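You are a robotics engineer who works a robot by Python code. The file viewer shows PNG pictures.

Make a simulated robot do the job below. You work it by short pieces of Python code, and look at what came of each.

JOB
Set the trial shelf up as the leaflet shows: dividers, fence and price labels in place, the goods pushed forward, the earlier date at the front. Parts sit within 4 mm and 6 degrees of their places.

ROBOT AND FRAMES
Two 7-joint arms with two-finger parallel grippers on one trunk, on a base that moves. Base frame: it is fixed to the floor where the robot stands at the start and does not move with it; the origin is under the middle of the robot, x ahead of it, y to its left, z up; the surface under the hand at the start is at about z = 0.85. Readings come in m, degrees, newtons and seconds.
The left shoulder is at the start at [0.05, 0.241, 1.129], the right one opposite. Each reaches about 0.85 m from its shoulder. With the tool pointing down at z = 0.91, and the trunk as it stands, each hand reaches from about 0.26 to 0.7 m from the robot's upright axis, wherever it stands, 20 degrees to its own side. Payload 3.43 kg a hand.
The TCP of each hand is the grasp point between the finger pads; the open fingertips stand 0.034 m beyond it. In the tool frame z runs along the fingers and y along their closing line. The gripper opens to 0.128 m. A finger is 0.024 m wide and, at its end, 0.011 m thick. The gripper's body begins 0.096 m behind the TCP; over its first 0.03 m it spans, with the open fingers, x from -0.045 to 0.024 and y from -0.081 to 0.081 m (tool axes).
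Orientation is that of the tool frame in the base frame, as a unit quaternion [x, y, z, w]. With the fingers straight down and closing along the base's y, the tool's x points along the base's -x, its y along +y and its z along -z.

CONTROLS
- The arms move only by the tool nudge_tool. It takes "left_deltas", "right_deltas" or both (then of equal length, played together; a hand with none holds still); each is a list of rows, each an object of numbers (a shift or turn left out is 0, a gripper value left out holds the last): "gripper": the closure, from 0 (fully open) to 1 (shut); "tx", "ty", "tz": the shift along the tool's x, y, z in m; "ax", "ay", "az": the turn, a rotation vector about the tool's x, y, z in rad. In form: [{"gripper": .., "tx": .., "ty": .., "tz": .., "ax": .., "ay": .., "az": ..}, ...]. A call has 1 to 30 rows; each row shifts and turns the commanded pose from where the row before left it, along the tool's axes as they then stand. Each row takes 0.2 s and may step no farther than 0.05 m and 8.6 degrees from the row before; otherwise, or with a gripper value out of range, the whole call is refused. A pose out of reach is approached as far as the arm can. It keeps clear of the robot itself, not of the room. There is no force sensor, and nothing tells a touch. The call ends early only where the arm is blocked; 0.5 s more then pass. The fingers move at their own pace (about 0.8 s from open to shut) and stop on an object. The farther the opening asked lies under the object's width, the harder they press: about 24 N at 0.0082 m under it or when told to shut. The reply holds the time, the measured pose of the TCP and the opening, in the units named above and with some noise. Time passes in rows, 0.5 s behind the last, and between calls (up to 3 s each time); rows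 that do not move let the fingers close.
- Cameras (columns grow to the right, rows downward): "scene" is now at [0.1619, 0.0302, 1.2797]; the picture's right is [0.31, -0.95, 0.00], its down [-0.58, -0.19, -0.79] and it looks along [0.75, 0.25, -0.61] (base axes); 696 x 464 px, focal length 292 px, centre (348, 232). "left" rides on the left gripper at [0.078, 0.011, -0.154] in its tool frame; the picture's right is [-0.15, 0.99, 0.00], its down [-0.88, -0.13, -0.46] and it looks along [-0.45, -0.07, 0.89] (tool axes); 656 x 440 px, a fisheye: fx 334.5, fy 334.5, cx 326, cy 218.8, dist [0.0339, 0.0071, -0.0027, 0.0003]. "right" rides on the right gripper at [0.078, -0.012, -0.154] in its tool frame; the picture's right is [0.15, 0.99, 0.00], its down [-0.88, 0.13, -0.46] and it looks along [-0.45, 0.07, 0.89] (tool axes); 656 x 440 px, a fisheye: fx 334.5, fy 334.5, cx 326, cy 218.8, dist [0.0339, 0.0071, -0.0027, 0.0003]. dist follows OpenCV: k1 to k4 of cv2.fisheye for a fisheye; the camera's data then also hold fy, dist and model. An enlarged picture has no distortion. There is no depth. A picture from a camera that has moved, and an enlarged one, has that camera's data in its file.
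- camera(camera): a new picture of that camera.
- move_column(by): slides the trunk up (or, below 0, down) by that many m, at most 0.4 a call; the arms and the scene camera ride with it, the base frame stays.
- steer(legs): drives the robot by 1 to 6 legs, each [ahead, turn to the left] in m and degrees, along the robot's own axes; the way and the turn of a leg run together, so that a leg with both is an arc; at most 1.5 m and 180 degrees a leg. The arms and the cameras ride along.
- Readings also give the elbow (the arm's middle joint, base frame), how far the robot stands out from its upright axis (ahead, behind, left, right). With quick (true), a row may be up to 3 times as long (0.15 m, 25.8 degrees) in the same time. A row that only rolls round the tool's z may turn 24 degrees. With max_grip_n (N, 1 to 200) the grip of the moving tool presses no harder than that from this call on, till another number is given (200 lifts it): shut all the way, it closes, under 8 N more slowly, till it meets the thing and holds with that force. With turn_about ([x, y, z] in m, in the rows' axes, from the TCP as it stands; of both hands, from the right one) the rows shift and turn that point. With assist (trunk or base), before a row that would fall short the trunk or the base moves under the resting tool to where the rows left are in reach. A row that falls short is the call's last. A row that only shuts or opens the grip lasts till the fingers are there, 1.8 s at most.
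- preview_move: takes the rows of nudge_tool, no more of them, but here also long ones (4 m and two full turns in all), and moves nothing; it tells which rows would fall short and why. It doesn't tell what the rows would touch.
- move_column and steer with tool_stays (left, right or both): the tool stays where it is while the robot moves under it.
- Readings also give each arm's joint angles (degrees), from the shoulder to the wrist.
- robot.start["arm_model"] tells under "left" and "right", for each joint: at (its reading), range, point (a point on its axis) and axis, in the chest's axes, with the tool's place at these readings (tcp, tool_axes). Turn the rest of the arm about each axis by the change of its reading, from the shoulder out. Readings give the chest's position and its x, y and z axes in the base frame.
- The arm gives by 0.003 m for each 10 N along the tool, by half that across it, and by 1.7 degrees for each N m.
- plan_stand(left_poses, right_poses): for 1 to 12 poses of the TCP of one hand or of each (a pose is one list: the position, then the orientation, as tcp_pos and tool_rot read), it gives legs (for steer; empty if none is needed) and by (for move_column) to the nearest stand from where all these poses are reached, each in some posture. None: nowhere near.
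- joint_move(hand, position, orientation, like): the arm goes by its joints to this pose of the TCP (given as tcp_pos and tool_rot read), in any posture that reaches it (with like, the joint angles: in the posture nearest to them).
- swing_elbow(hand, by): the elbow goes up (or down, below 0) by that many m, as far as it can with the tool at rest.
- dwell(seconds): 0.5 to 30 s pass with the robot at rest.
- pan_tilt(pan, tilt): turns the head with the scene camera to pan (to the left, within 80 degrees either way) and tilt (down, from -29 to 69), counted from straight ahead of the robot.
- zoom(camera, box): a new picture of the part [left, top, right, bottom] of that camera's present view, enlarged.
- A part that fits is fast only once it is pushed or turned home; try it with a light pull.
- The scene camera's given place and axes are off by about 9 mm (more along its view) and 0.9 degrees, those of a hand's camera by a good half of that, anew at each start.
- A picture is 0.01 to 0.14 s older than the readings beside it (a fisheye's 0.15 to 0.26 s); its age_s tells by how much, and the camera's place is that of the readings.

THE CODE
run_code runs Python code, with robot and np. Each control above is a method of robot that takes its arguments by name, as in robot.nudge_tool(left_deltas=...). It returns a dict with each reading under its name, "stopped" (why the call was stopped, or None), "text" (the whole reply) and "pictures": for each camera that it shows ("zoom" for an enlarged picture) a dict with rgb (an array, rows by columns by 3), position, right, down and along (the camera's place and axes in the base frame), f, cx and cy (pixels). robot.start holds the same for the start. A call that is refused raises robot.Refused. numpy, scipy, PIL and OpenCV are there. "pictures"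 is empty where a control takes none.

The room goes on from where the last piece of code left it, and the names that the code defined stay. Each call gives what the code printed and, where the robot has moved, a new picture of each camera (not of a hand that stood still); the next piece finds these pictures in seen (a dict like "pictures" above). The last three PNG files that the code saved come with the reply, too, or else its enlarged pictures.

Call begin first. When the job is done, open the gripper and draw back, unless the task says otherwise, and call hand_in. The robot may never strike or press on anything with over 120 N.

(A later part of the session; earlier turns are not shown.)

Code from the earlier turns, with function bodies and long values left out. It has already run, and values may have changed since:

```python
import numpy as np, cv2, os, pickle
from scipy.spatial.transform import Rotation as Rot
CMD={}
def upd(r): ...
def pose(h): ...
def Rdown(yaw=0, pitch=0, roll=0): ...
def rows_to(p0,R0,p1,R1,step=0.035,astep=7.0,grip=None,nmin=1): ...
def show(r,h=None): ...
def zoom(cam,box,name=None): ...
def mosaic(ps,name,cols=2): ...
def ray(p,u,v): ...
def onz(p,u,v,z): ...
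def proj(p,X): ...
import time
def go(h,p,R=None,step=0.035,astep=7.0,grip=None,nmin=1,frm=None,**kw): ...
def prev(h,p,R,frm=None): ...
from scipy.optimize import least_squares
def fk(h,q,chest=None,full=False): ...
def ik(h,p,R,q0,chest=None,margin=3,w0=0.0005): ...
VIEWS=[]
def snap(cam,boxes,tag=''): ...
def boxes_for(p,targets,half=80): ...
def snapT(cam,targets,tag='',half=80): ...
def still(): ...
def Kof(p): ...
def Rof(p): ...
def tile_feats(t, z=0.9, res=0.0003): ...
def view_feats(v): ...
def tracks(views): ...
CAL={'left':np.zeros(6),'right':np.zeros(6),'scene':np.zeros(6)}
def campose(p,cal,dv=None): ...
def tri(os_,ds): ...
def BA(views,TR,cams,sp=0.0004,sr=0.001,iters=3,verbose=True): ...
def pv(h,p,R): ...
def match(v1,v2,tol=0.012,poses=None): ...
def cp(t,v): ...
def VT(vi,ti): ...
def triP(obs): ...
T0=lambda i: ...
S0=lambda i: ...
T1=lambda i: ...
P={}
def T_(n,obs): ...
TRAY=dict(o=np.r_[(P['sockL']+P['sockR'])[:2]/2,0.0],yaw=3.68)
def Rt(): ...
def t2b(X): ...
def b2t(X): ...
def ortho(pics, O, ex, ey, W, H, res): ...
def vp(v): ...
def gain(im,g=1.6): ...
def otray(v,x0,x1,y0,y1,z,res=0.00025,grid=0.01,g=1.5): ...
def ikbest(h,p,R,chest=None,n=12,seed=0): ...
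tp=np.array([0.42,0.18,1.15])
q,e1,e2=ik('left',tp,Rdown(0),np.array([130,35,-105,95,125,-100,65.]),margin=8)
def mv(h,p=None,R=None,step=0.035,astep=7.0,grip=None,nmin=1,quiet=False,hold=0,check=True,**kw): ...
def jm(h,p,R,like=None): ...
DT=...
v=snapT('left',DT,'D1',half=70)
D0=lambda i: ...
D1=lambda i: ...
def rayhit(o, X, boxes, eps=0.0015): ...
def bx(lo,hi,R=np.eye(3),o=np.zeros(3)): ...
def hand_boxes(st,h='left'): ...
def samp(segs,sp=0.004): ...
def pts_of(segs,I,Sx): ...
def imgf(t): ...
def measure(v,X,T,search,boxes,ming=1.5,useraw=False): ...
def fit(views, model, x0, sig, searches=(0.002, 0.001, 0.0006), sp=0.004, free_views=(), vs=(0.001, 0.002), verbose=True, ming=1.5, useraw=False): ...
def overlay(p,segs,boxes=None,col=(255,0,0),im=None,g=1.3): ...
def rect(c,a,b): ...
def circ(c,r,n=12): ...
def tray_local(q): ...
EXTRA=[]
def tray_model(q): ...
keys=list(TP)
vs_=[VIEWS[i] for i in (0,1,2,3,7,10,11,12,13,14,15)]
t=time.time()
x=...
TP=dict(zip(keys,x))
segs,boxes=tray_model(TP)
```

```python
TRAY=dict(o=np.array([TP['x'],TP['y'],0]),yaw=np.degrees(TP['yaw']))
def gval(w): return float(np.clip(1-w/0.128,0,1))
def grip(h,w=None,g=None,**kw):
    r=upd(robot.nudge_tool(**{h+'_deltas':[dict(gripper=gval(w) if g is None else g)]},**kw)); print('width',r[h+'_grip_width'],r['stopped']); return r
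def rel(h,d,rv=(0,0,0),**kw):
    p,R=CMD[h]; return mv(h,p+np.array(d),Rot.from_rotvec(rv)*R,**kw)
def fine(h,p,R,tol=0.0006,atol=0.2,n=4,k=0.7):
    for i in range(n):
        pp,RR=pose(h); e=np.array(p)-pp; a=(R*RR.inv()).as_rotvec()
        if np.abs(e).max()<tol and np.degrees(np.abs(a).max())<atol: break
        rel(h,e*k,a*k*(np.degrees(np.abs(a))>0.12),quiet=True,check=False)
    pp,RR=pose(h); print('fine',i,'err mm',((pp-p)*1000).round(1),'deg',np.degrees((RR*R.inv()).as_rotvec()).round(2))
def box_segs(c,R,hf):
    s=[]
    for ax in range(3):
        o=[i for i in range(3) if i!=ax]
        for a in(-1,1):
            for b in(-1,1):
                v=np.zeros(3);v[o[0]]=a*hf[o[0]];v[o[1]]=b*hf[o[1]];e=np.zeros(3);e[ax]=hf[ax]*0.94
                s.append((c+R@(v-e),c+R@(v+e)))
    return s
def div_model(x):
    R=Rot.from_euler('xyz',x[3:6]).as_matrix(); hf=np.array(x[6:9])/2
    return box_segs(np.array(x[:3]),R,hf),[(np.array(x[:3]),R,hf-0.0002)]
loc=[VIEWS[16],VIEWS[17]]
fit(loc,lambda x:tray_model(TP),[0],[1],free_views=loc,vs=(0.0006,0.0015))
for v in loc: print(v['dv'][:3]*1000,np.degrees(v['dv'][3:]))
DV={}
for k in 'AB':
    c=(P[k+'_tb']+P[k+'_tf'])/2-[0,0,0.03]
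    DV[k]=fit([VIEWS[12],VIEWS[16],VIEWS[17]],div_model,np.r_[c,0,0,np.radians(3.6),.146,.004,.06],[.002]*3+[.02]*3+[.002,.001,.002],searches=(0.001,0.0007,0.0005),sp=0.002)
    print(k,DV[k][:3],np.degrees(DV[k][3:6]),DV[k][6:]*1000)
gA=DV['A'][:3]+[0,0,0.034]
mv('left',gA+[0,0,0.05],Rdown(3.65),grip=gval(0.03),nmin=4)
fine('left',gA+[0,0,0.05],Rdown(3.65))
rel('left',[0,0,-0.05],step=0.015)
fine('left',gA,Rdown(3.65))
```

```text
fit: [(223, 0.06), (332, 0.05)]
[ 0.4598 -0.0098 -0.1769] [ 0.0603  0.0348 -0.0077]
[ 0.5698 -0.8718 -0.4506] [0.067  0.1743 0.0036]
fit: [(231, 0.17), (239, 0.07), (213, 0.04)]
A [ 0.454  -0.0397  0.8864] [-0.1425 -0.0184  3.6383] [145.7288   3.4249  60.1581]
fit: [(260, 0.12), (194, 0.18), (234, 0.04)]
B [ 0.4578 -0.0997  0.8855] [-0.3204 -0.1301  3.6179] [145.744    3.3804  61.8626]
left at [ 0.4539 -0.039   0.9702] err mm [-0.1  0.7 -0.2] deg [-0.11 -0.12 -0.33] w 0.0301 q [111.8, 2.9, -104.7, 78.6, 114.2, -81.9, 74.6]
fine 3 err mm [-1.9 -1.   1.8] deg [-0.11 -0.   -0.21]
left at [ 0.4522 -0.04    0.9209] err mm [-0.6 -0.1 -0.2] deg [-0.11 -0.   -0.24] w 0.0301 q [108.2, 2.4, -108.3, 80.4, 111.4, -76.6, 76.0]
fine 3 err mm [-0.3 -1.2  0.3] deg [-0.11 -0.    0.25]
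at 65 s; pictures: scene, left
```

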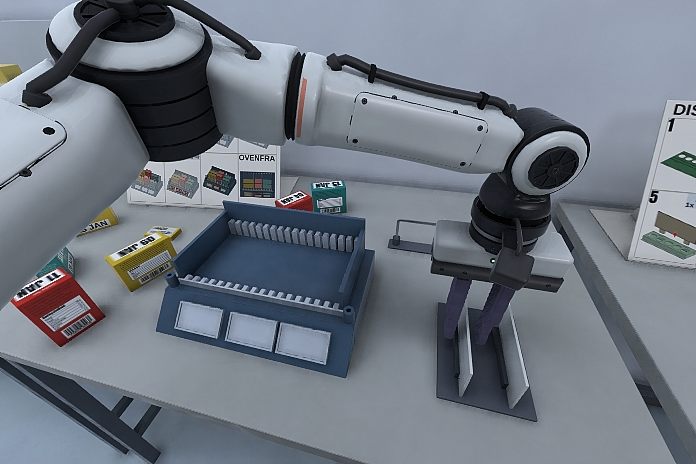

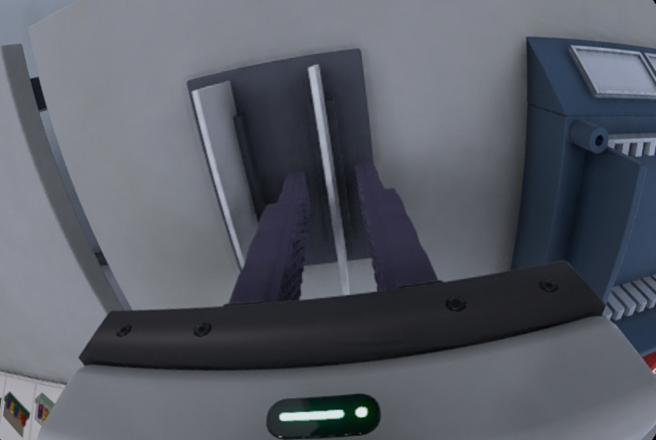

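```python
grip('left',0.010)
grip('left',g=1.0); print(pose('left')[0])
rel('left',[0,0,0.03],step=0.01)
rel('left',[0,0,0.08],step=0.025,hold=2)
def tool2b(X,h='left'):
    p,R=pose(h); return p+R.apply(X)
v=snapT('left',[tool2b([0.06,0,0.02]),tool2b([0,0,0.02])],'hA',half=70)
vs=snapT('scene',[tool2b([0.06,0,0.03]),tool2b([-0.06,0,0.03])],'hAs',half=58)
mosaic(v['tiles']+vs['tiles'],'m.png')
```

```text
width 0.0102 None
width 0.0026 None
[ 0.4538 -0.0406  0.9206]
left at [ 0.4534 -0.0396  0.9511] err mm [-1.   0.   0.9] deg [-0.11 -0.    0.14] w 0.0026 q [110.2, 2.8, -105.8, 79.3, 112.9, -80.0, 75.7]
left at [ 0.4537 -0.0399  1.0311] err mm [-0.7 -0.3  0.9] deg [-0.11 -0.    0.14] w 0.0026 q [116.4, 2.4, -100.8, 74.1, 118.0, -88.6, 72.8]
at 69 s; pictures: scene, left, m.png
```

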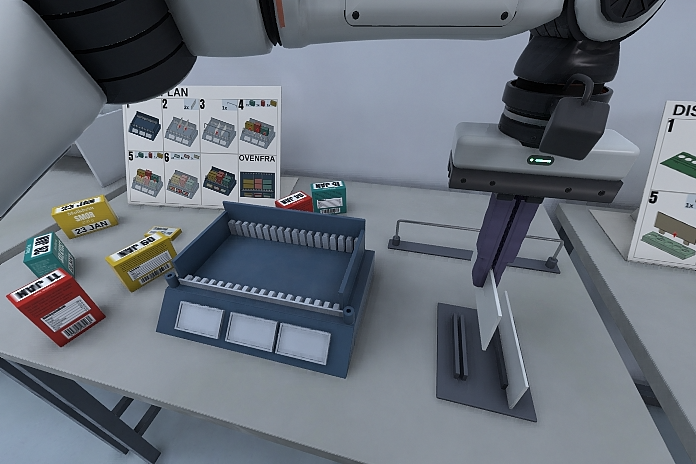

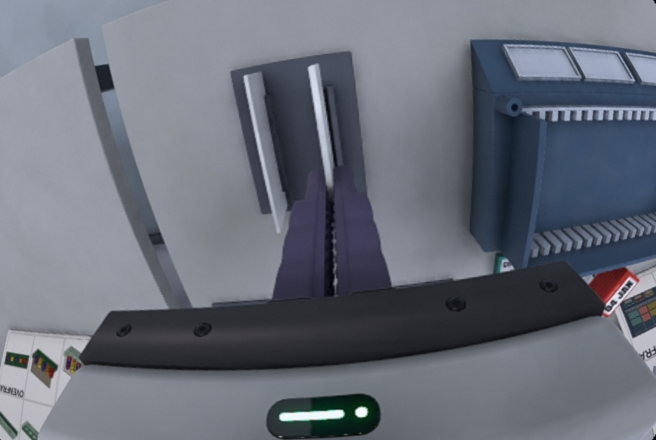

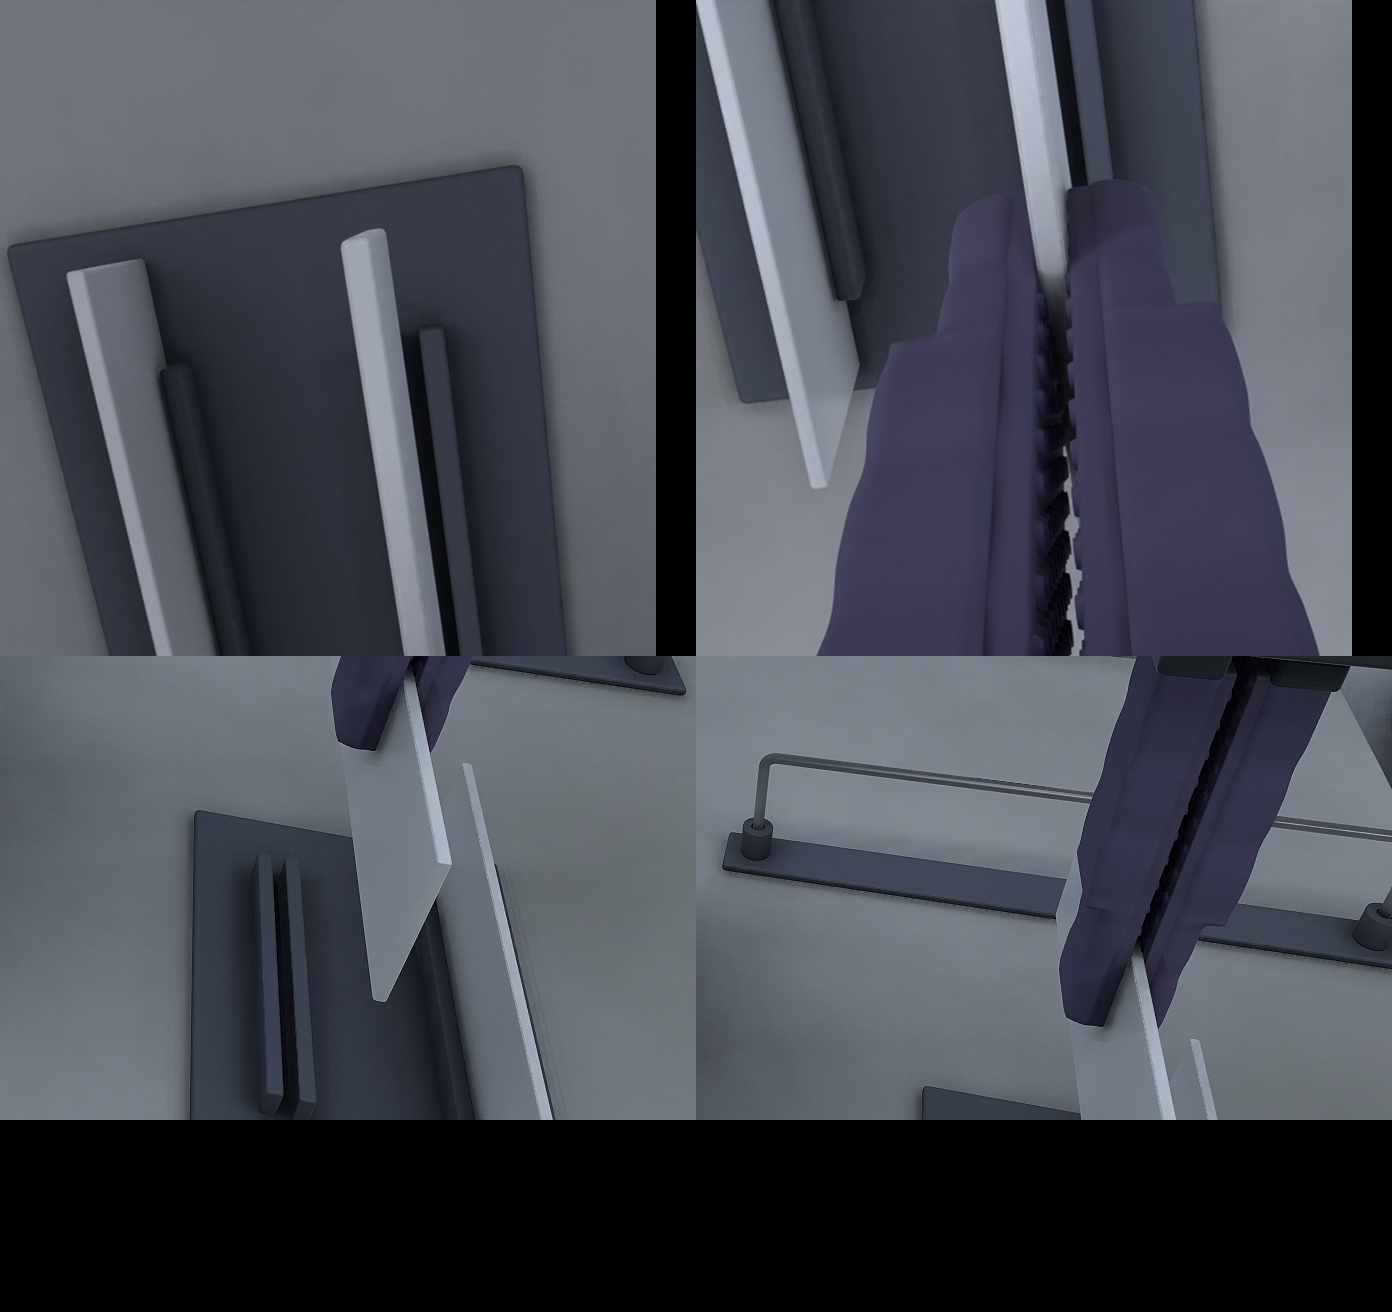

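```python
YT=TRAY['yaw']
mv('left',[0.4537,-0.04,1.06],Rdown(YT))
mv('left',t2b([0.075,0.030,1.06]),Rdown(YT))
mv('left',t2b([0.075,0.030,1.004]),step=0.015,hold=2)
def rot_t(R): return np.degrees((Rt().inv()*R).as_rotvec())
def vis_tcp(v,h='left'):
    # TCP pose corrected by the view's visual adjustment (turn about the camera)
    st=v['state'];p=np.array(st[h+'_tcp_pos']);R=Rot.from_quat(st[h+'_tool_rot'])
    o,_=campose(v['raw'],CAL[v['cam']]);dR=Rot.from_rotvec(v['dv'][3:])
    return o+v['dv'][:3]+dR.apply(p-o),dR*R
def look_div(ys,x0=None,name='m.png'):
    v=snapT('left',[t2b([0.0,ys,0.92]),t2b([0.0,ys+0.07,0.92]),t2b([0.0,ys-0.07,0.92]),t2b([0.12,ys+0.07,0.93]),t2b([0.12,ys-0.07,0.93])],'d',half=70)
    vs=snapT('scene',[t2b([0.0,ys,0.93]),t2b([0.14,ys,0.94]),t2b([-0.01,-0.11,0.9])],'ds',half=58)
    p,R=pose('left')
    if x0 is None: x0=np.r_[p+R.apply([0,0,0.034]),0,0,np.radians(YT),.1457,.0034,.060]
    EXTRA.append(div_model(x0)[1][0])
    fit([v,vs],lambda x:tray_model(TP),[0],[1],free_views=[v,vs],vs=(0.0008,0.0015))
    EXTRA.pop()
    print('dv',v['dv'][:3]*1000,np.degrees(v['dv'][3:]),vs['dv'][:3]*1000,np.degrees(vs['dv'][3:]))
    pt,Rv=vis_tcp(v); print('tcp vis (tray)',b2t(pt)*1000,'reading',b2t(p)*1000, 'rot',rot_t(Rv*Rdown().inv()))
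    x=fit([v,vs],lambda x:(div_model(x)[0],div_model(x)[1]+tray_model(TP)[1]),x0,[.0015]*3+[.01]*3+[.0001,.0001,.0001],searches=(0.002,0.001,0.0006),sp=0.002)
    c=x[:3];Rd=Rot.from_euler('xyz',x[3:6])
    print('div centre',b2t(c)*1000,'rot',rot_t(Rd),'front bottom',b2t(c+Rd.apply([-.07285,0,-.03]))*1000,'back bottom',b2t(c+Rd.apply([.07285,0,-.03]))*1000)
    s,b=div_model(x)
    mosaic([overlay(cp(t,w),s,b) for t,w in((v['tiles'][0],v),(vs['tiles'][0],vs),(vs['tiles'][1],vs))],name)
    return x
x=look_div(0.03)
```

```text
left at [ 0.4532 -0.0402  1.0593] err mm [-0.5 -0.2 -0.7] deg [-0.11 -0.    0.25] w 0.0026 q [118.4, 1.9, -98.7, 71.5, 119.3, -92.2, 71.9]
left at [0.4824 0.3018 1.0597] err mm [-0.9 -1.2 -0.3] deg [ 0.01 -0.23 -0.21] w 0.0026 q [120.9, 49.8, -104.4, 88.0, 109.3, -100.2, 40.9]
left at [0.4821 0.3022 1.0052] err mm [-1.2 -0.8  1.2] deg [ 0.01 -0.23 -0.21] w 0.0026 q [117.0, 52.1, -107.4, 92.7, 106.3, -93.5, 42.1]
fit: [(680, 0.06), (859, 0.06)]
dv [ 0.8253 -0.624   0.6765] [0.0934 0.1443 0.0728] [ 0.1933 -0.1724 -0.1488] [0.0397 0.0096 0.0071]
tcp vis (tray) [  74.1256   28.9694 1005.678 ] reading [  73.7148   29.2631 1005.2   ] rot [ 0.095  -0.0908 -0.137 ]
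fit: [(56, 0.05), (223, 0.06)]
div centre [ 72.9857  29.1237 971.4997] rot [0.3271 0.0103 0.0879] front bottom [  0.1302  29.1831 941.513 ] back bottom [145.8301  29.4067 941.4874]
at 73 s; pictures: scene, left, m.png
```

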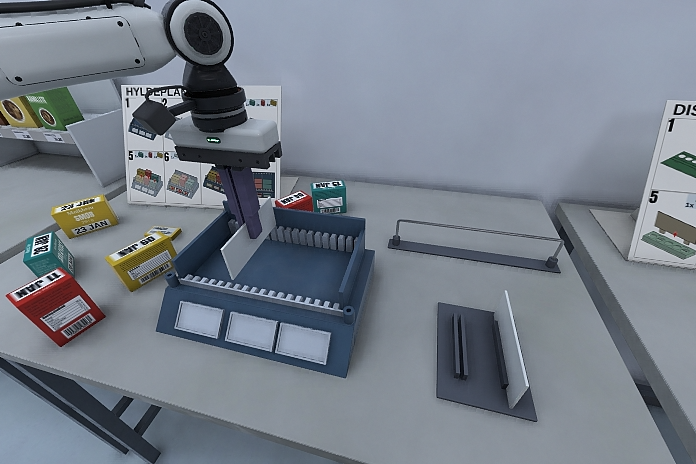

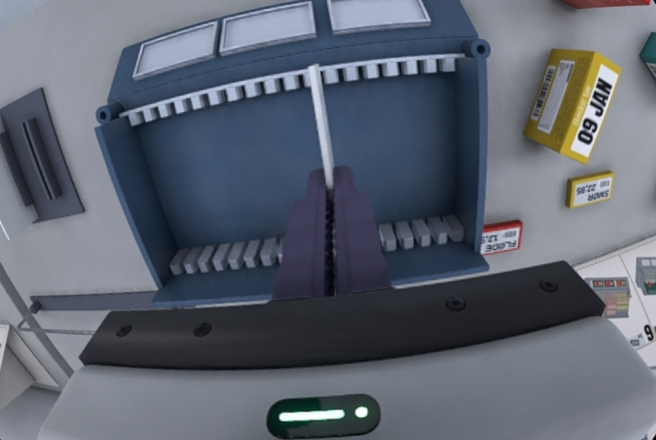

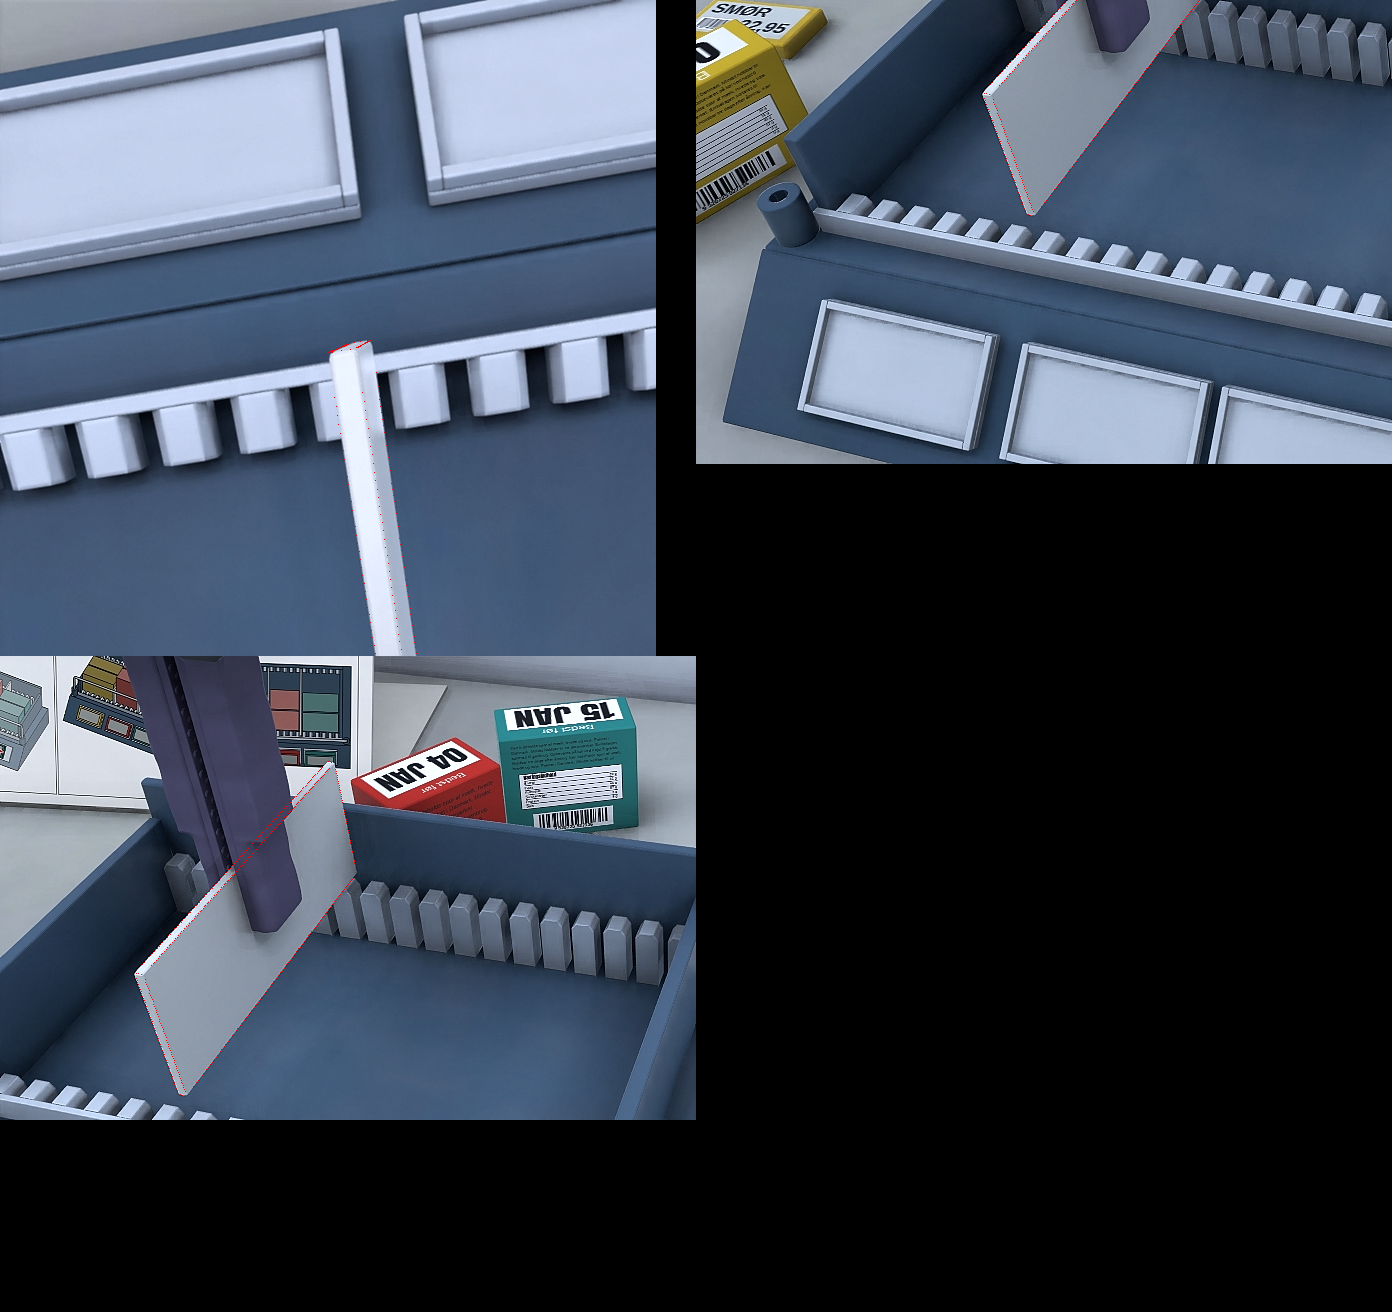

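```python
def relt(d,rv=(0,0,0),h='left',**kw): return rel(h,Rt().apply(np.array(d)/1000),Rt().apply(np.radians(rv)),**kw)
relt([6.6,0.7,-4],step=0.004)
print(b2t(pose('left')[0])*1000)
relt([0,0,-18],step=0.005,hold=1)
x=look_div(0.03)
```

```text
left at [0.4894 0.3039 1.0009] err mm [-0.5 -0.2  0.9] deg [ 0.01 -0.23 -0.21] w 0.0026 q [116.1, 51.4, -107.4, 91.1, 106.0, -93.0, 41.1]
[  81.1081   30.4954 1000.9   ]
left at [0.49   0.3035 0.9821] err mm [ 0.1 -0.6  0.1] deg [ 0.12 -0.23 -0.21] w 0.0026 q [114.9, 51.7, -109.1, 92.2, 105.0, -90.2, 41.5]
fit: [(542, 0.05), (859, 0.05)]
dv [ 0.1214  0.099  -0.0067] [ 0.1165 -0.0016 -0.0019] [ 0.2749 -0.205  -0.1355] [0.0404 0.0163 0.0029]
tcp vis (tray) [ 81.8339  30.4725 982.0898] reading [ 81.6815  30.0581 982.1   ] rot [ 0.2233 -0.2414 -0.2118]
fit: [(56, 0.06), (221, 0.05)]
div centre [ 80.5099  29.9448 948.8051] rot [0.289  0.0236 0.0543] front bottom [  7.6476  30.027  918.8353] back bottom [153.3475  30.1652 918.7756]
at 75 s; pictures: scene, left, m.png
```

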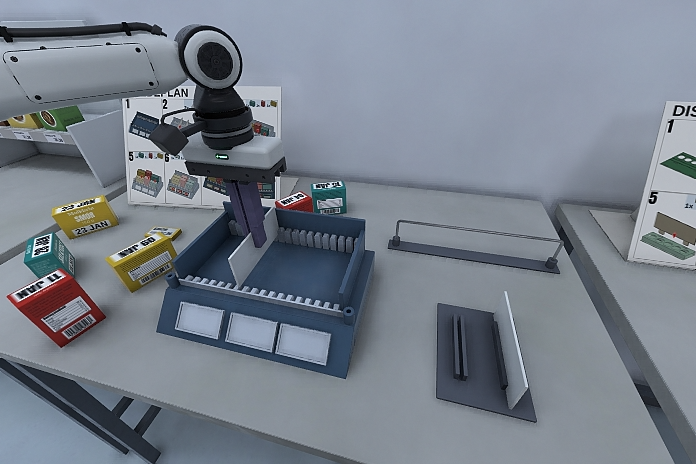

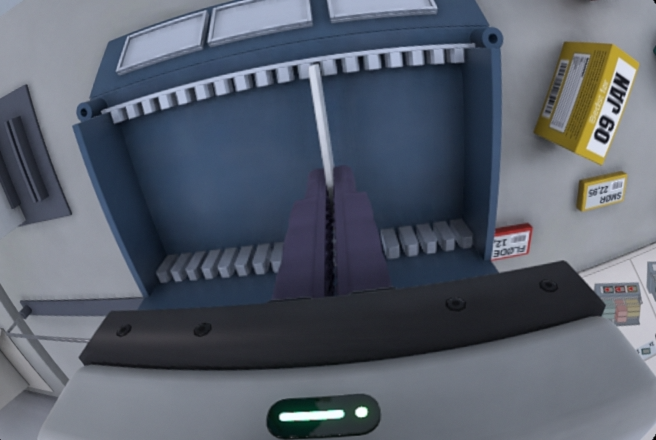

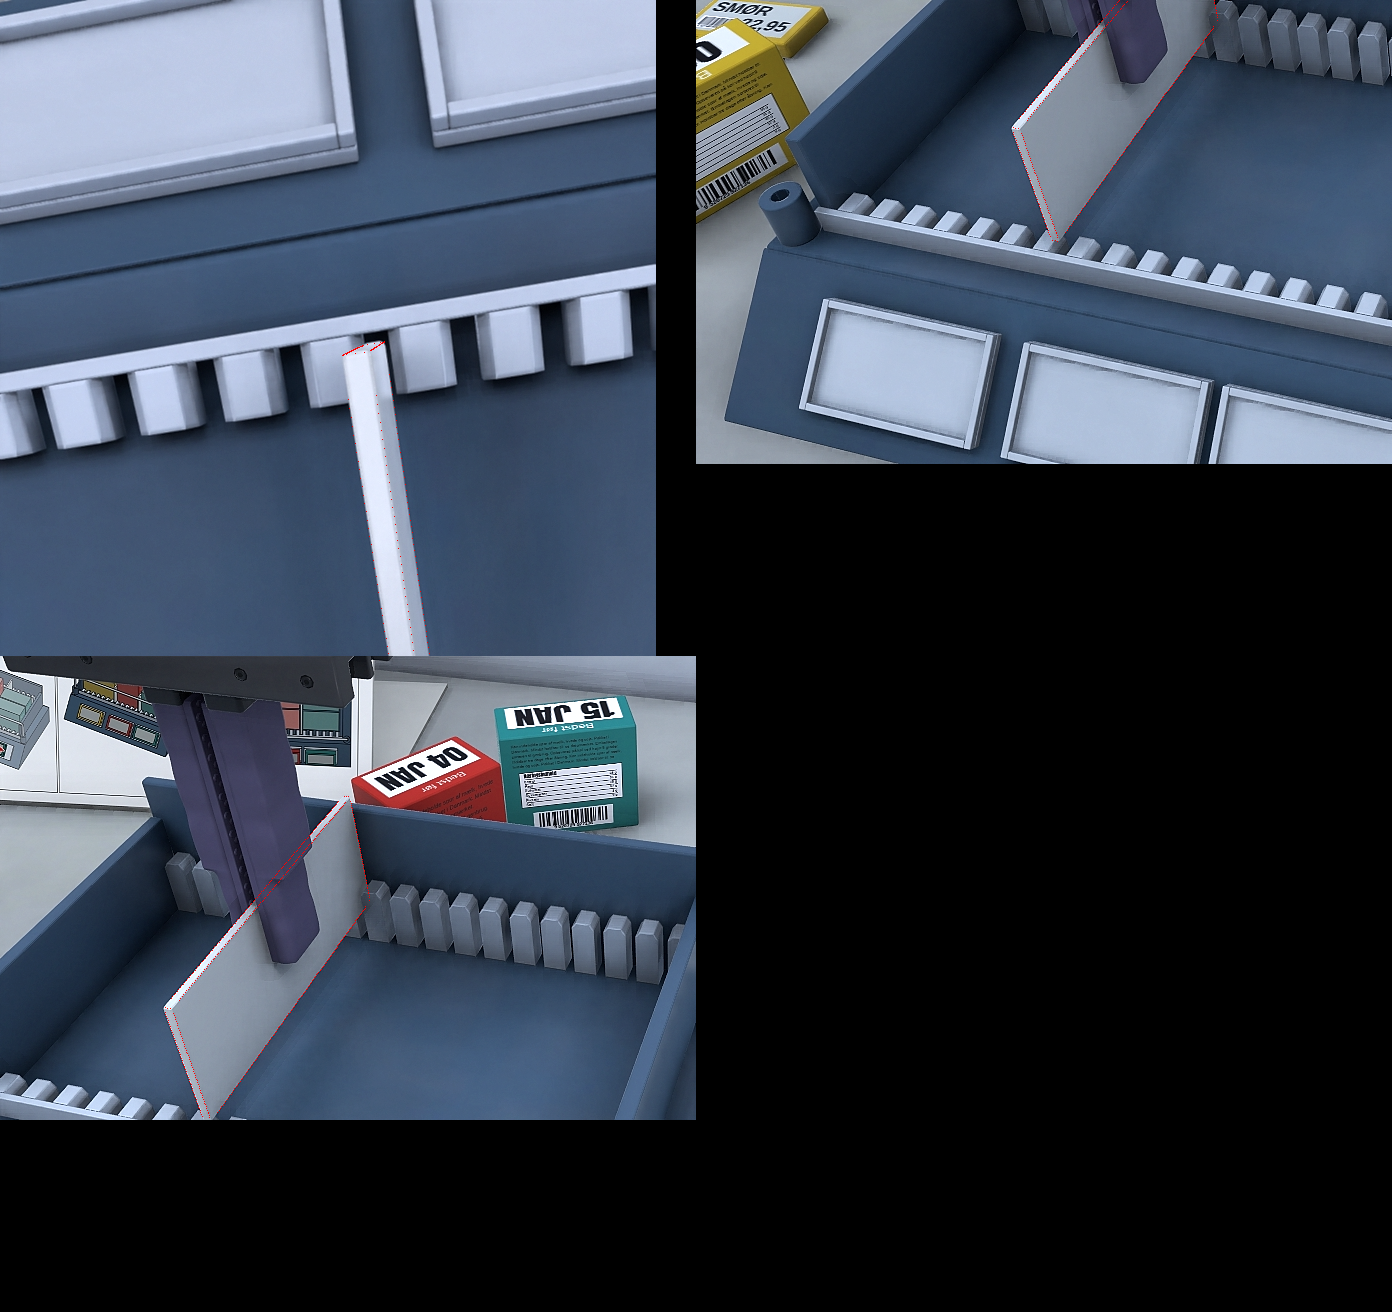

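```python
for dz in (-6,-5,-4,-2,-2,-2):
    relt([0,0,dz],step=0.003)
x=look_div(0.03)
```

```text
left at [0.4899 0.3037 0.9756] err mm [ 0.  -0.4 -0.4] deg [ 0.12 -0.23  0.02] w 0.0026 q [114.2, 51.8, -109.3, 92.5, 104.6, -89.5, 41.8]
left at [0.4894 0.3031 0.9726] err mm [-0.5 -1.   1.6] deg [ 0.12 -0.11  0.02] w 0.0026 q [113.7, 51.9, -109.3, 92.7, 104.2, -89.0, 41.8]
left at [0.489  0.302  0.9675] err mm [-0.9 -2.1  0.5] deg [ 0.12 -0.11 -0.1 ] w 0.0026 q [113.3, 52.0, -109.4, 92.9, 103.9, -88.6, 41.9]
left at [0.4887 0.3017 0.9653] err mm [-1.2 -2.4  0.3] deg [ 0.   0.  -0.1] w 0.0026 q [113.1, 52.0, -109.5, 92.9, 103.8, -88.4, 41.8]
left at [0.4887 0.3017 0.9652] err mm [-1.2 -2.4  2.2] deg [ 0.   0.  -0.1] w 0.0026 q [113.0, 52.0, -109.4, 92.9, 103.8, -88.4, 41.8]
left at [0.4887 0.3016 0.9652] err mm [-1.2 -2.5  4.2] deg [ 0.11  0.   -0.1 ] w 0.0026 q [112.9, 52.0, -109.4, 92.8, 103.8, -88.4, 41.8]
fit: [(378, 0.12), (860, 0.06)]
dv [-0.1332 -0.8503 -0.1424] [0.1264 0.1149 0.0038] [ 0.2661 -0.2603 -0.1223] [0.0396 0.0183 0.0029]
tcp vis (tray) [ 79.7789  27.7826 964.8933] reading [ 80.2633  28.2446 965.2   ] rot [ 0.2479  0.1031 -0.0915]
fit: [(51, 0.04), (201, 0.05)]
div centre [ 80.8025  29.6722 931.4374] rot [0.3619 0.0601 0.047 ] front bottom [  7.921   29.8016 901.5142] back bottom [153.6209  29.9217 901.3618]
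at 79 s; pictures: scene, left, m.png
```

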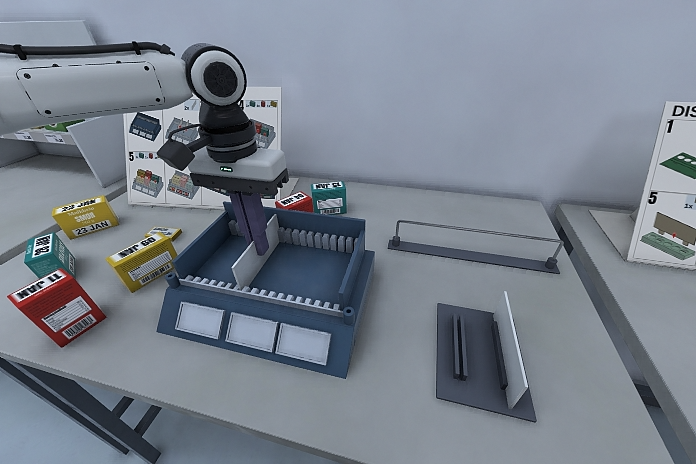

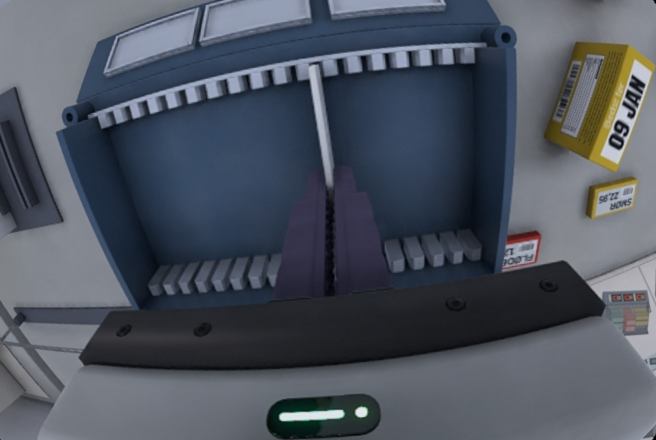

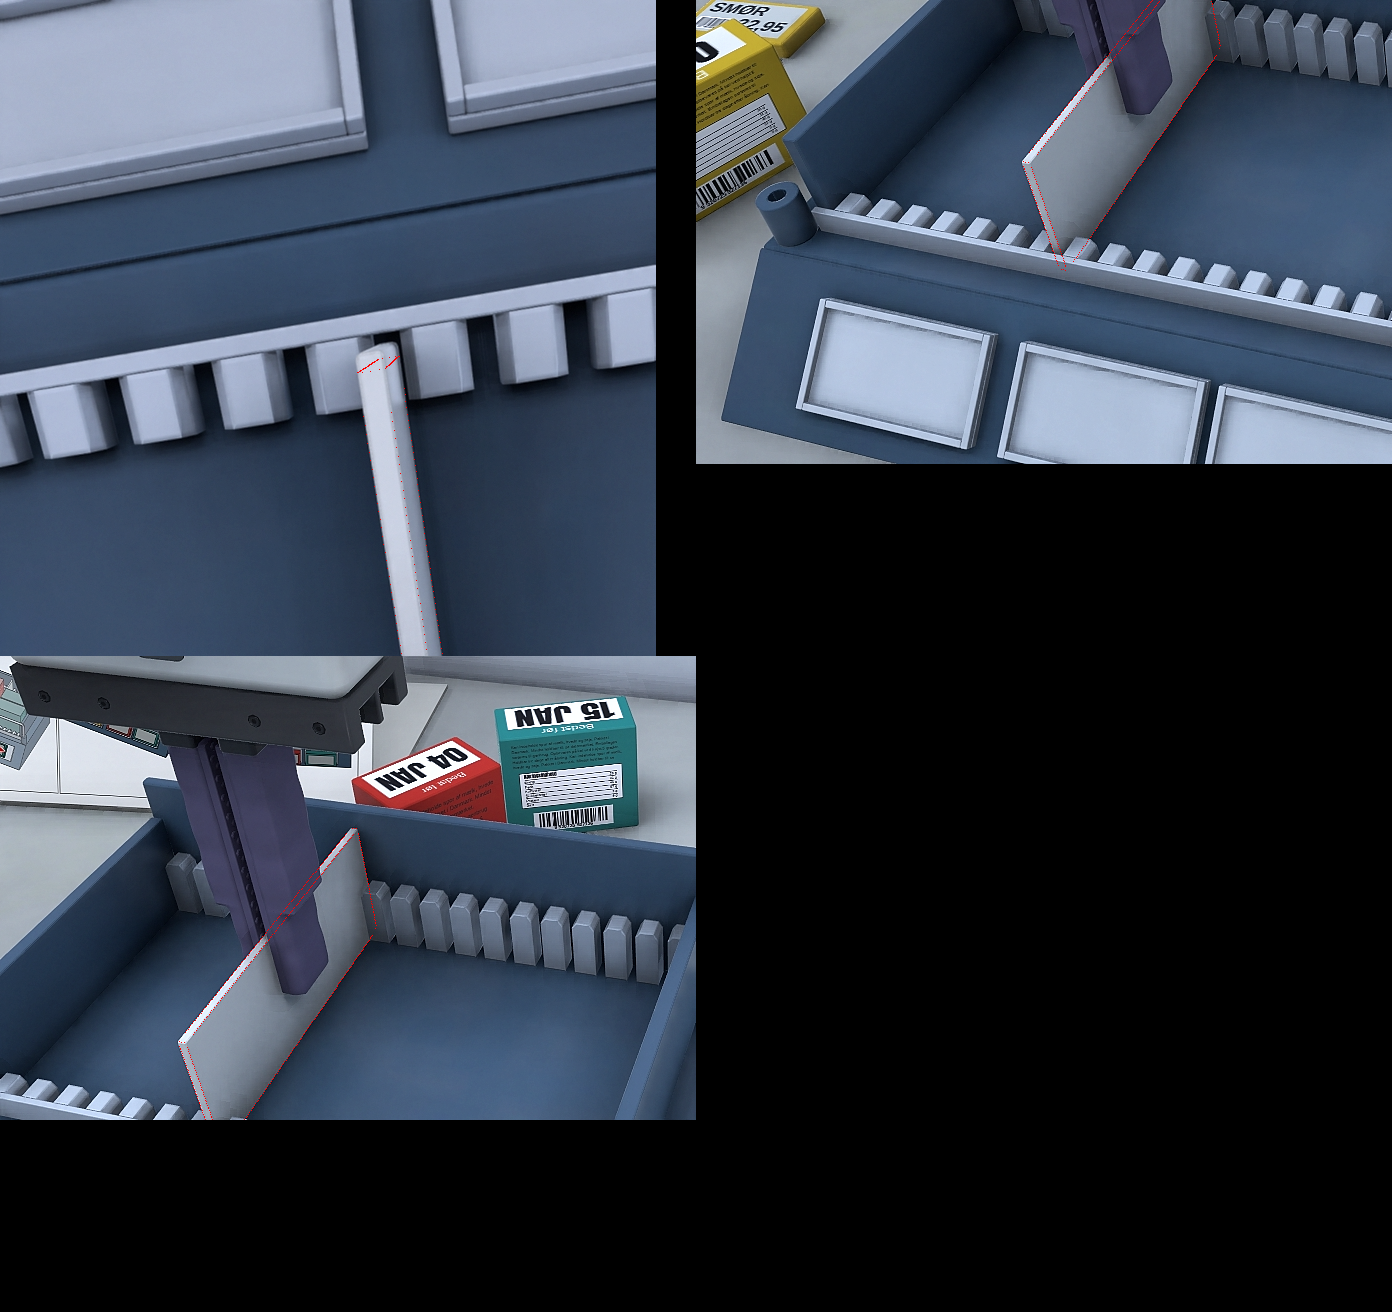

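```python
for dz in (4,2,2):
    relt([0,0,dz],step=0.002)
```

```text
left at [0.4887 0.3016 0.9652] err mm [-1.2 -2.5  0.2] deg [ 0.11  0.   -0.1 ] w 0.0026 q [112.9, 52.0, -109.3, 92.9, 103.8, -88.5, 41.9]
left at [0.4904 0.3039 0.9668] err mm [ 0.5 -0.2 -0.2] deg [ 0.   0.  -0.1] w 0.0026 q [113.1, 52.0, -109.2, 92.7, 103.9, -88.7, 41.7]
left at [0.4881 0.3032 0.9687] err mm [-1.8 -0.9 -0.3] deg [ 0.01 -0.23 -0.1 ] w 0.0026 q [113.2, 52.2, -109.1, 93.1, 103.8, -88.8, 41.9]
at 81 s; pictures: scene, left
```

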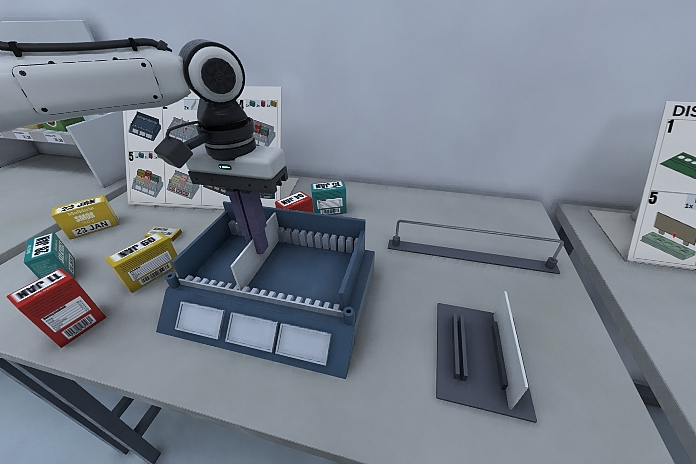

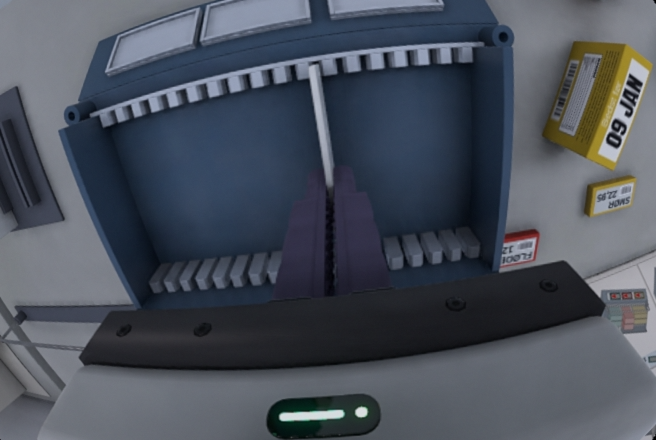

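```python
relt([0.5,0.5,-6],step=0.003)
relt([0,0,-4],step=0.002)
relt([0,0,5.5],step=0.003)
grip('left',0.03)
relt([0,0,95],step=0.02,hold=1)
x=look_div(0.03,np.r_[t2b([.08,.03,.9315]),0,0,np.radians(YT),.1457,.0034,.060])
gB=np.r_[DV['B'][:2],0.9204]
mv('left',[gB[0],gB[1],1.04],Rdown(3.65))
mv('left',gB+[0,0,0.045],step=0.025)
mv('left',gB,step=0.015)
```

```text
left at [0.4909 0.3044 0.9655] err mm [ 0.6 -0.3  2.5] deg [ 0.   0.  -0.1] w 0.0026 q [112.7, 52.0, -109.1, 92.7, 103.7, -88.6, 41.7]
left at [0.4909 0.3045 0.9655] err mm [ 0.6 -0.2  6.5] deg [ 0.   0.  -0.1] w 0.0026 q [112.5, 52.0, -109.0, 92.5, 103.6, -88.5, 41.5]
left at [0.4909 0.3045 0.9655] err mm [ 0.6 -0.2  1. ] deg [ 0.   0.  -0.1] w 0.0026 q [112.6, 52.1, -108.9, 92.6, 103.6, -88.6, 41.6]
width 0.0292 None
left at [0.4918 0.304  1.0599] err mm [ 1.5 -0.7  0.4] deg [-0.11 -0.12 -0.21] w 0.0292 q [120.9, 48.7, -105.3, 85.4, 109.4, -99.9, 39.2]
fit: [(445, 0.12), (890, 0.06)]
dv [0.2246 0.0962 1.1869] [0.1377 0.1589 0.0235] [ 0.152  -0.1783 -0.1486] [ 0.035   0.01   -0.0031]
tcp vis (tray) [  83.3218   30.9708 1060.8653] reading [  83.5096   30.4426 1059.9   ] rot [ 0.0291  0.0392 -0.1861]
fit: [(158, 0.05), (274, 0.04)]
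div centre [ 82.4024  31.1107 930.3215] rot [ 0.3621 -0.0409 -0.115 ] front bottom [  9.5742  31.4467 900.2705] back bottom [155.2738  31.1539 900.3736]
left at [ 0.4579 -0.0996  1.0396] err mm [ 0.1  0.1 -0.4] deg [ 0.11  0.12 -0.21] w 0.0292 q [115.3, -10.1, -98.8, 58.1, 118.0, -92.5, 70.4]
left at [ 0.4564 -0.104   0.9652] err mm [-1.4 -4.3 -0.2] deg [ 0.11  0.   -0.21] w 0.0292 q [109.9, -9.4, -104.6, 64.2, 115.6, -83.4, 73.0]
left at [ 0.4592 -0.1008  0.9198] err mm [ 1.4 -1.1 -0.6] deg [ 0.11  0.   -0.21] w 0.0292 q [105.5, -9.3, -106.7, 65.7, 112.2, -79.6, 74.1]
at 90 s; pictures: scene, left, m.png
```

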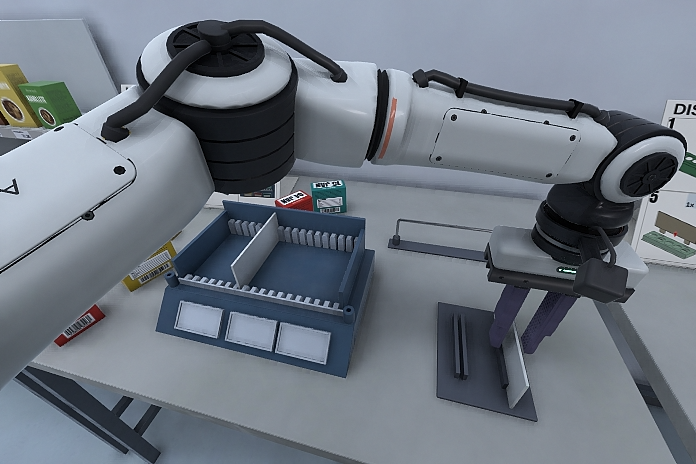

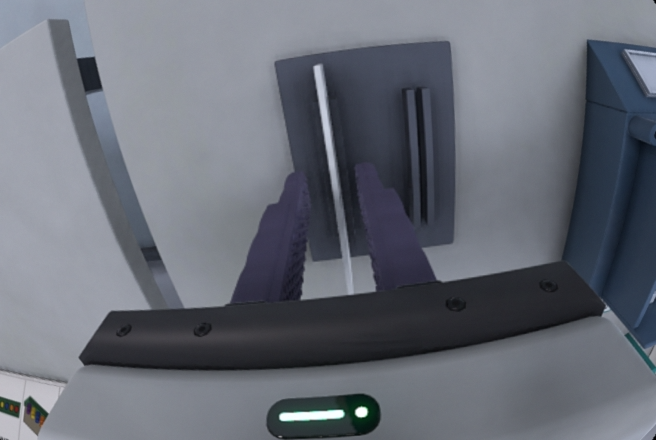

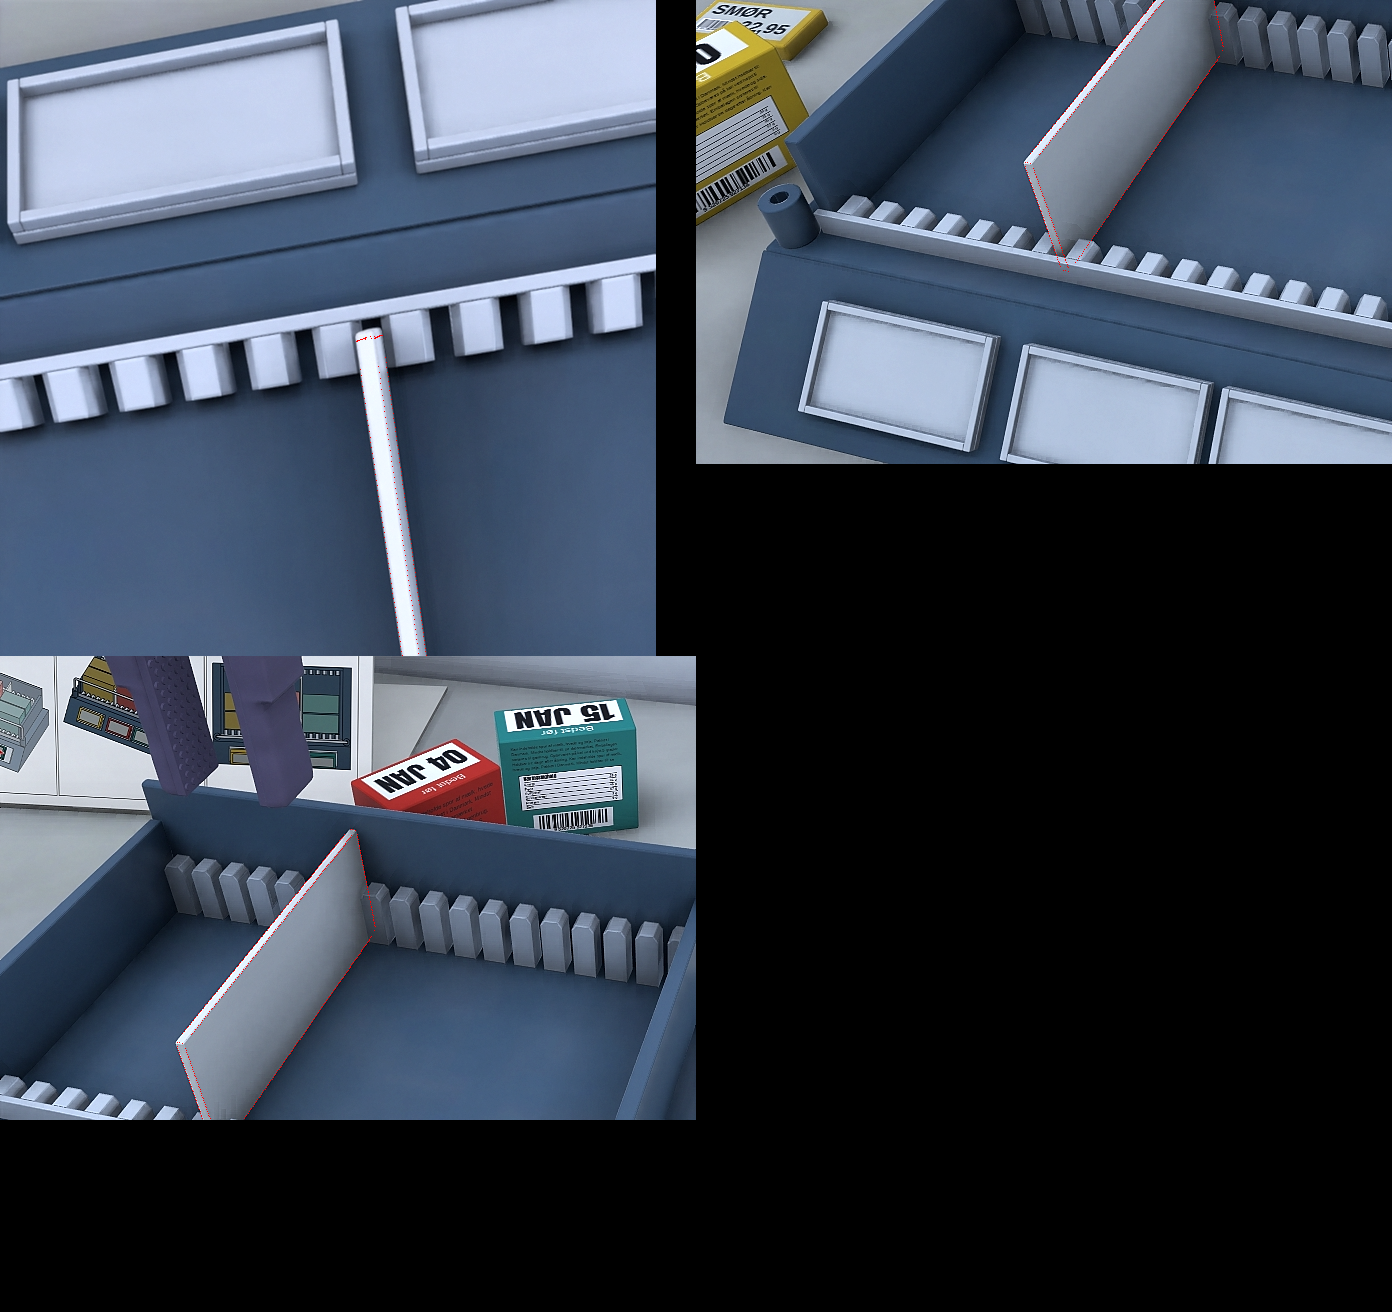

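```python
def localise(v,vsig=(0.0008,0.0015),model=None,verbose=True,starts=None):
    model=model or (lambda x:tray_model(TP))
    segs,boxes=model([0]); I,Sx=samp(segs,0.004);X,T=pts_of(segs,I,Sx)
    best=None; base=v.get('dv',np.zeros(6)).copy()
    if starts is None: starts=[(0,0,0),(1.5,0,0),(-1.5,0,0),(0,1.5,0),(0,-1.5,0)]
    for st in starts:
        v['dv']=base+np.r_[np.array(st)/1000,0,0,0]
        fit([v],model,[0],[1],free_views=[v],vs=vsig,searches=(0.0016,0.001,0.0006,0.0005),verbose=False)
        idx,nn=measure(v,X,T,0.0005,boxes); o,R=campose(v['raw'],CAL[v['cam']],v['dv'])
        r=abs(((X[idx]-o)*(nn@R.T)).sum(1)); sc=np.exp(-(r/0.00015)**2).sum()
        if best is None or sc>best[0]: best=(sc,v['dv'].copy(),len(r),np.median(r))
    v['dv']=best[1]
    if verbose: print('loc',v['cam'],'score %.0f n %d med %.2f'%(best[0],best[2],best[3]*1000),(v['dv'][:3]*1000).round(2),np.degrees(v['dv'][3:]).round(3))
def look_div(ys,x0=None,name='m.png'):
    v=snapT('left',[t2b([0.0,ys,0.92]),t2b([0.0,ys+0.07,0.92]),t2b([0.0,ys-0.07,0.92]),t2b([0.12,ys+0.07,0.93]),t2b([0.12,ys-0.07,0.93])],'d',half=70)
    vs=snapT('scene',[t2b([0.0,ys,0.93]),t2b([0.14,ys,0.94]),t2b([-0.01,0.11,0.9])],'ds',half=58)
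    p,R=pose('left')
    if x0 is None: x0=np.r_[p+R.apply([0,0,0.034]),0,0,np.radians(YT),.1457,.0034,.060]
    EXTRA.append(div_model(x0)[1][0]); localise(v);localise(vs,starts=[(0,0,0)]); EXTRA.pop()
    pt,Rv=vis_tcp(v); print('tcp vis (tray)',b2t(pt)*1000,'reading',b2t(p)*1000, 'rot',rot_t(Rv*Rdown().inv()))
    x=fit([v,vs],lambda x:(div_model(x)[0],div_model(x)[1]+tray_model(TP)[1]),x0,[.0015]*3+[.01]*3+[.0001,.0001,.0001],searches=(0.002,0.0015,0.001,0.0006),sp=0.002)
    c=x[:3];Rd=Rot.from_euler('xyz',x[3:6])
    print('div centre',b2t(c)*1000,'rot',rot_t(Rd),'front bottom',b2t(c+Rd.apply([-.07285,0,-.03]))*1000,'back bottom',b2t(c+Rd.apply([.07285,0,-.03]))*1000)
    s,b=div_model(x)
    mosaic([overlay(cp(t,w),s,b) for t,w in((v['tiles'][0],v),(vs['tiles'][0],vs),(vs['tiles'][1],vs))],name,3)
    return x
EXTRA.append(div_model(np.r_[t2b([.08,.03,.9315]),0,0,np.radians(YT),.1457,.0034,.060])[1][0])
grip('left',0.010); grip('left',g=1.0); print(pose('left')[0]-gB)
rel('left',[0,0,0.03],step=0.01)
mv('left',[gB[0],gB[1],1.06],step=0.025)
mv('left',t2b([0.075,-0.045,1.06]),Rdown(YT))
mv('left',t2b([0.076,-0.045,1.004]),step=0.015,hold=2)
x=look_div(-0.045)
```

```text
width 0.0092 None
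width 0.0025 None
[ 0.0007 -0.0002  0.    ]
left at [ 0.4576 -0.101   0.9497] err mm [-0.2 -1.3 -0.7] deg [-0.    0.11 -0.1 ] w 0.0025 q [108.4, -9.2, -105.5, 65.1, 114.5, -81.7, 73.5]
left at [ 0.458  -0.0992  1.0602] err mm [0.2 0.5 0.2] deg [-0.    0.11 -0.1 ] w 0.0025 q [117.2, -10.6, -98.5, 55.9, 119.6, -94.3, 69.2]
left at [0.4863 0.2265 1.0616] err mm [-1.8 -1.7  1.6] deg [-0.11 -0.   -0.1 ] w 0.0025 q [119.7, 40.3, -103.0, 87.4, 112.1, -97.7, 49.5]
left at [0.4893 0.2266 1.0045] err mm [ 0.2 -1.6  0.5] deg [-0.    0.11 -0.1 ] w 0.0025 q [115.4, 42.1, -106.0, 92.0, 108.5, -90.9, 51.0]
loc left score 422 n 534 med 0.04 [-0.76 -0.6   1.01] [-0.023  0.085  0.016]
loc scene score 541 n 762 med 0.05 [-0.19  0.    0.06] [ 0.009 -0.021 -0.028]
tcp vis (tray) [  75.0595  -47.2217 1005.3989] reading [  76.0922  -46.6417 1004.5   ] rot [-0.0144  0.201  -0.0796]
fit: [(57, 0.03), (193, 0.06)]
div centre [ 74.3777 -46.6952 970.2222] rot [ 0.2225 -0.0146 -0.0242] front bottom [  1.5354 -46.5479 940.2039] back bottom [147.2354 -46.6094 940.2409]
at 97 s; pictures: scene, left
```

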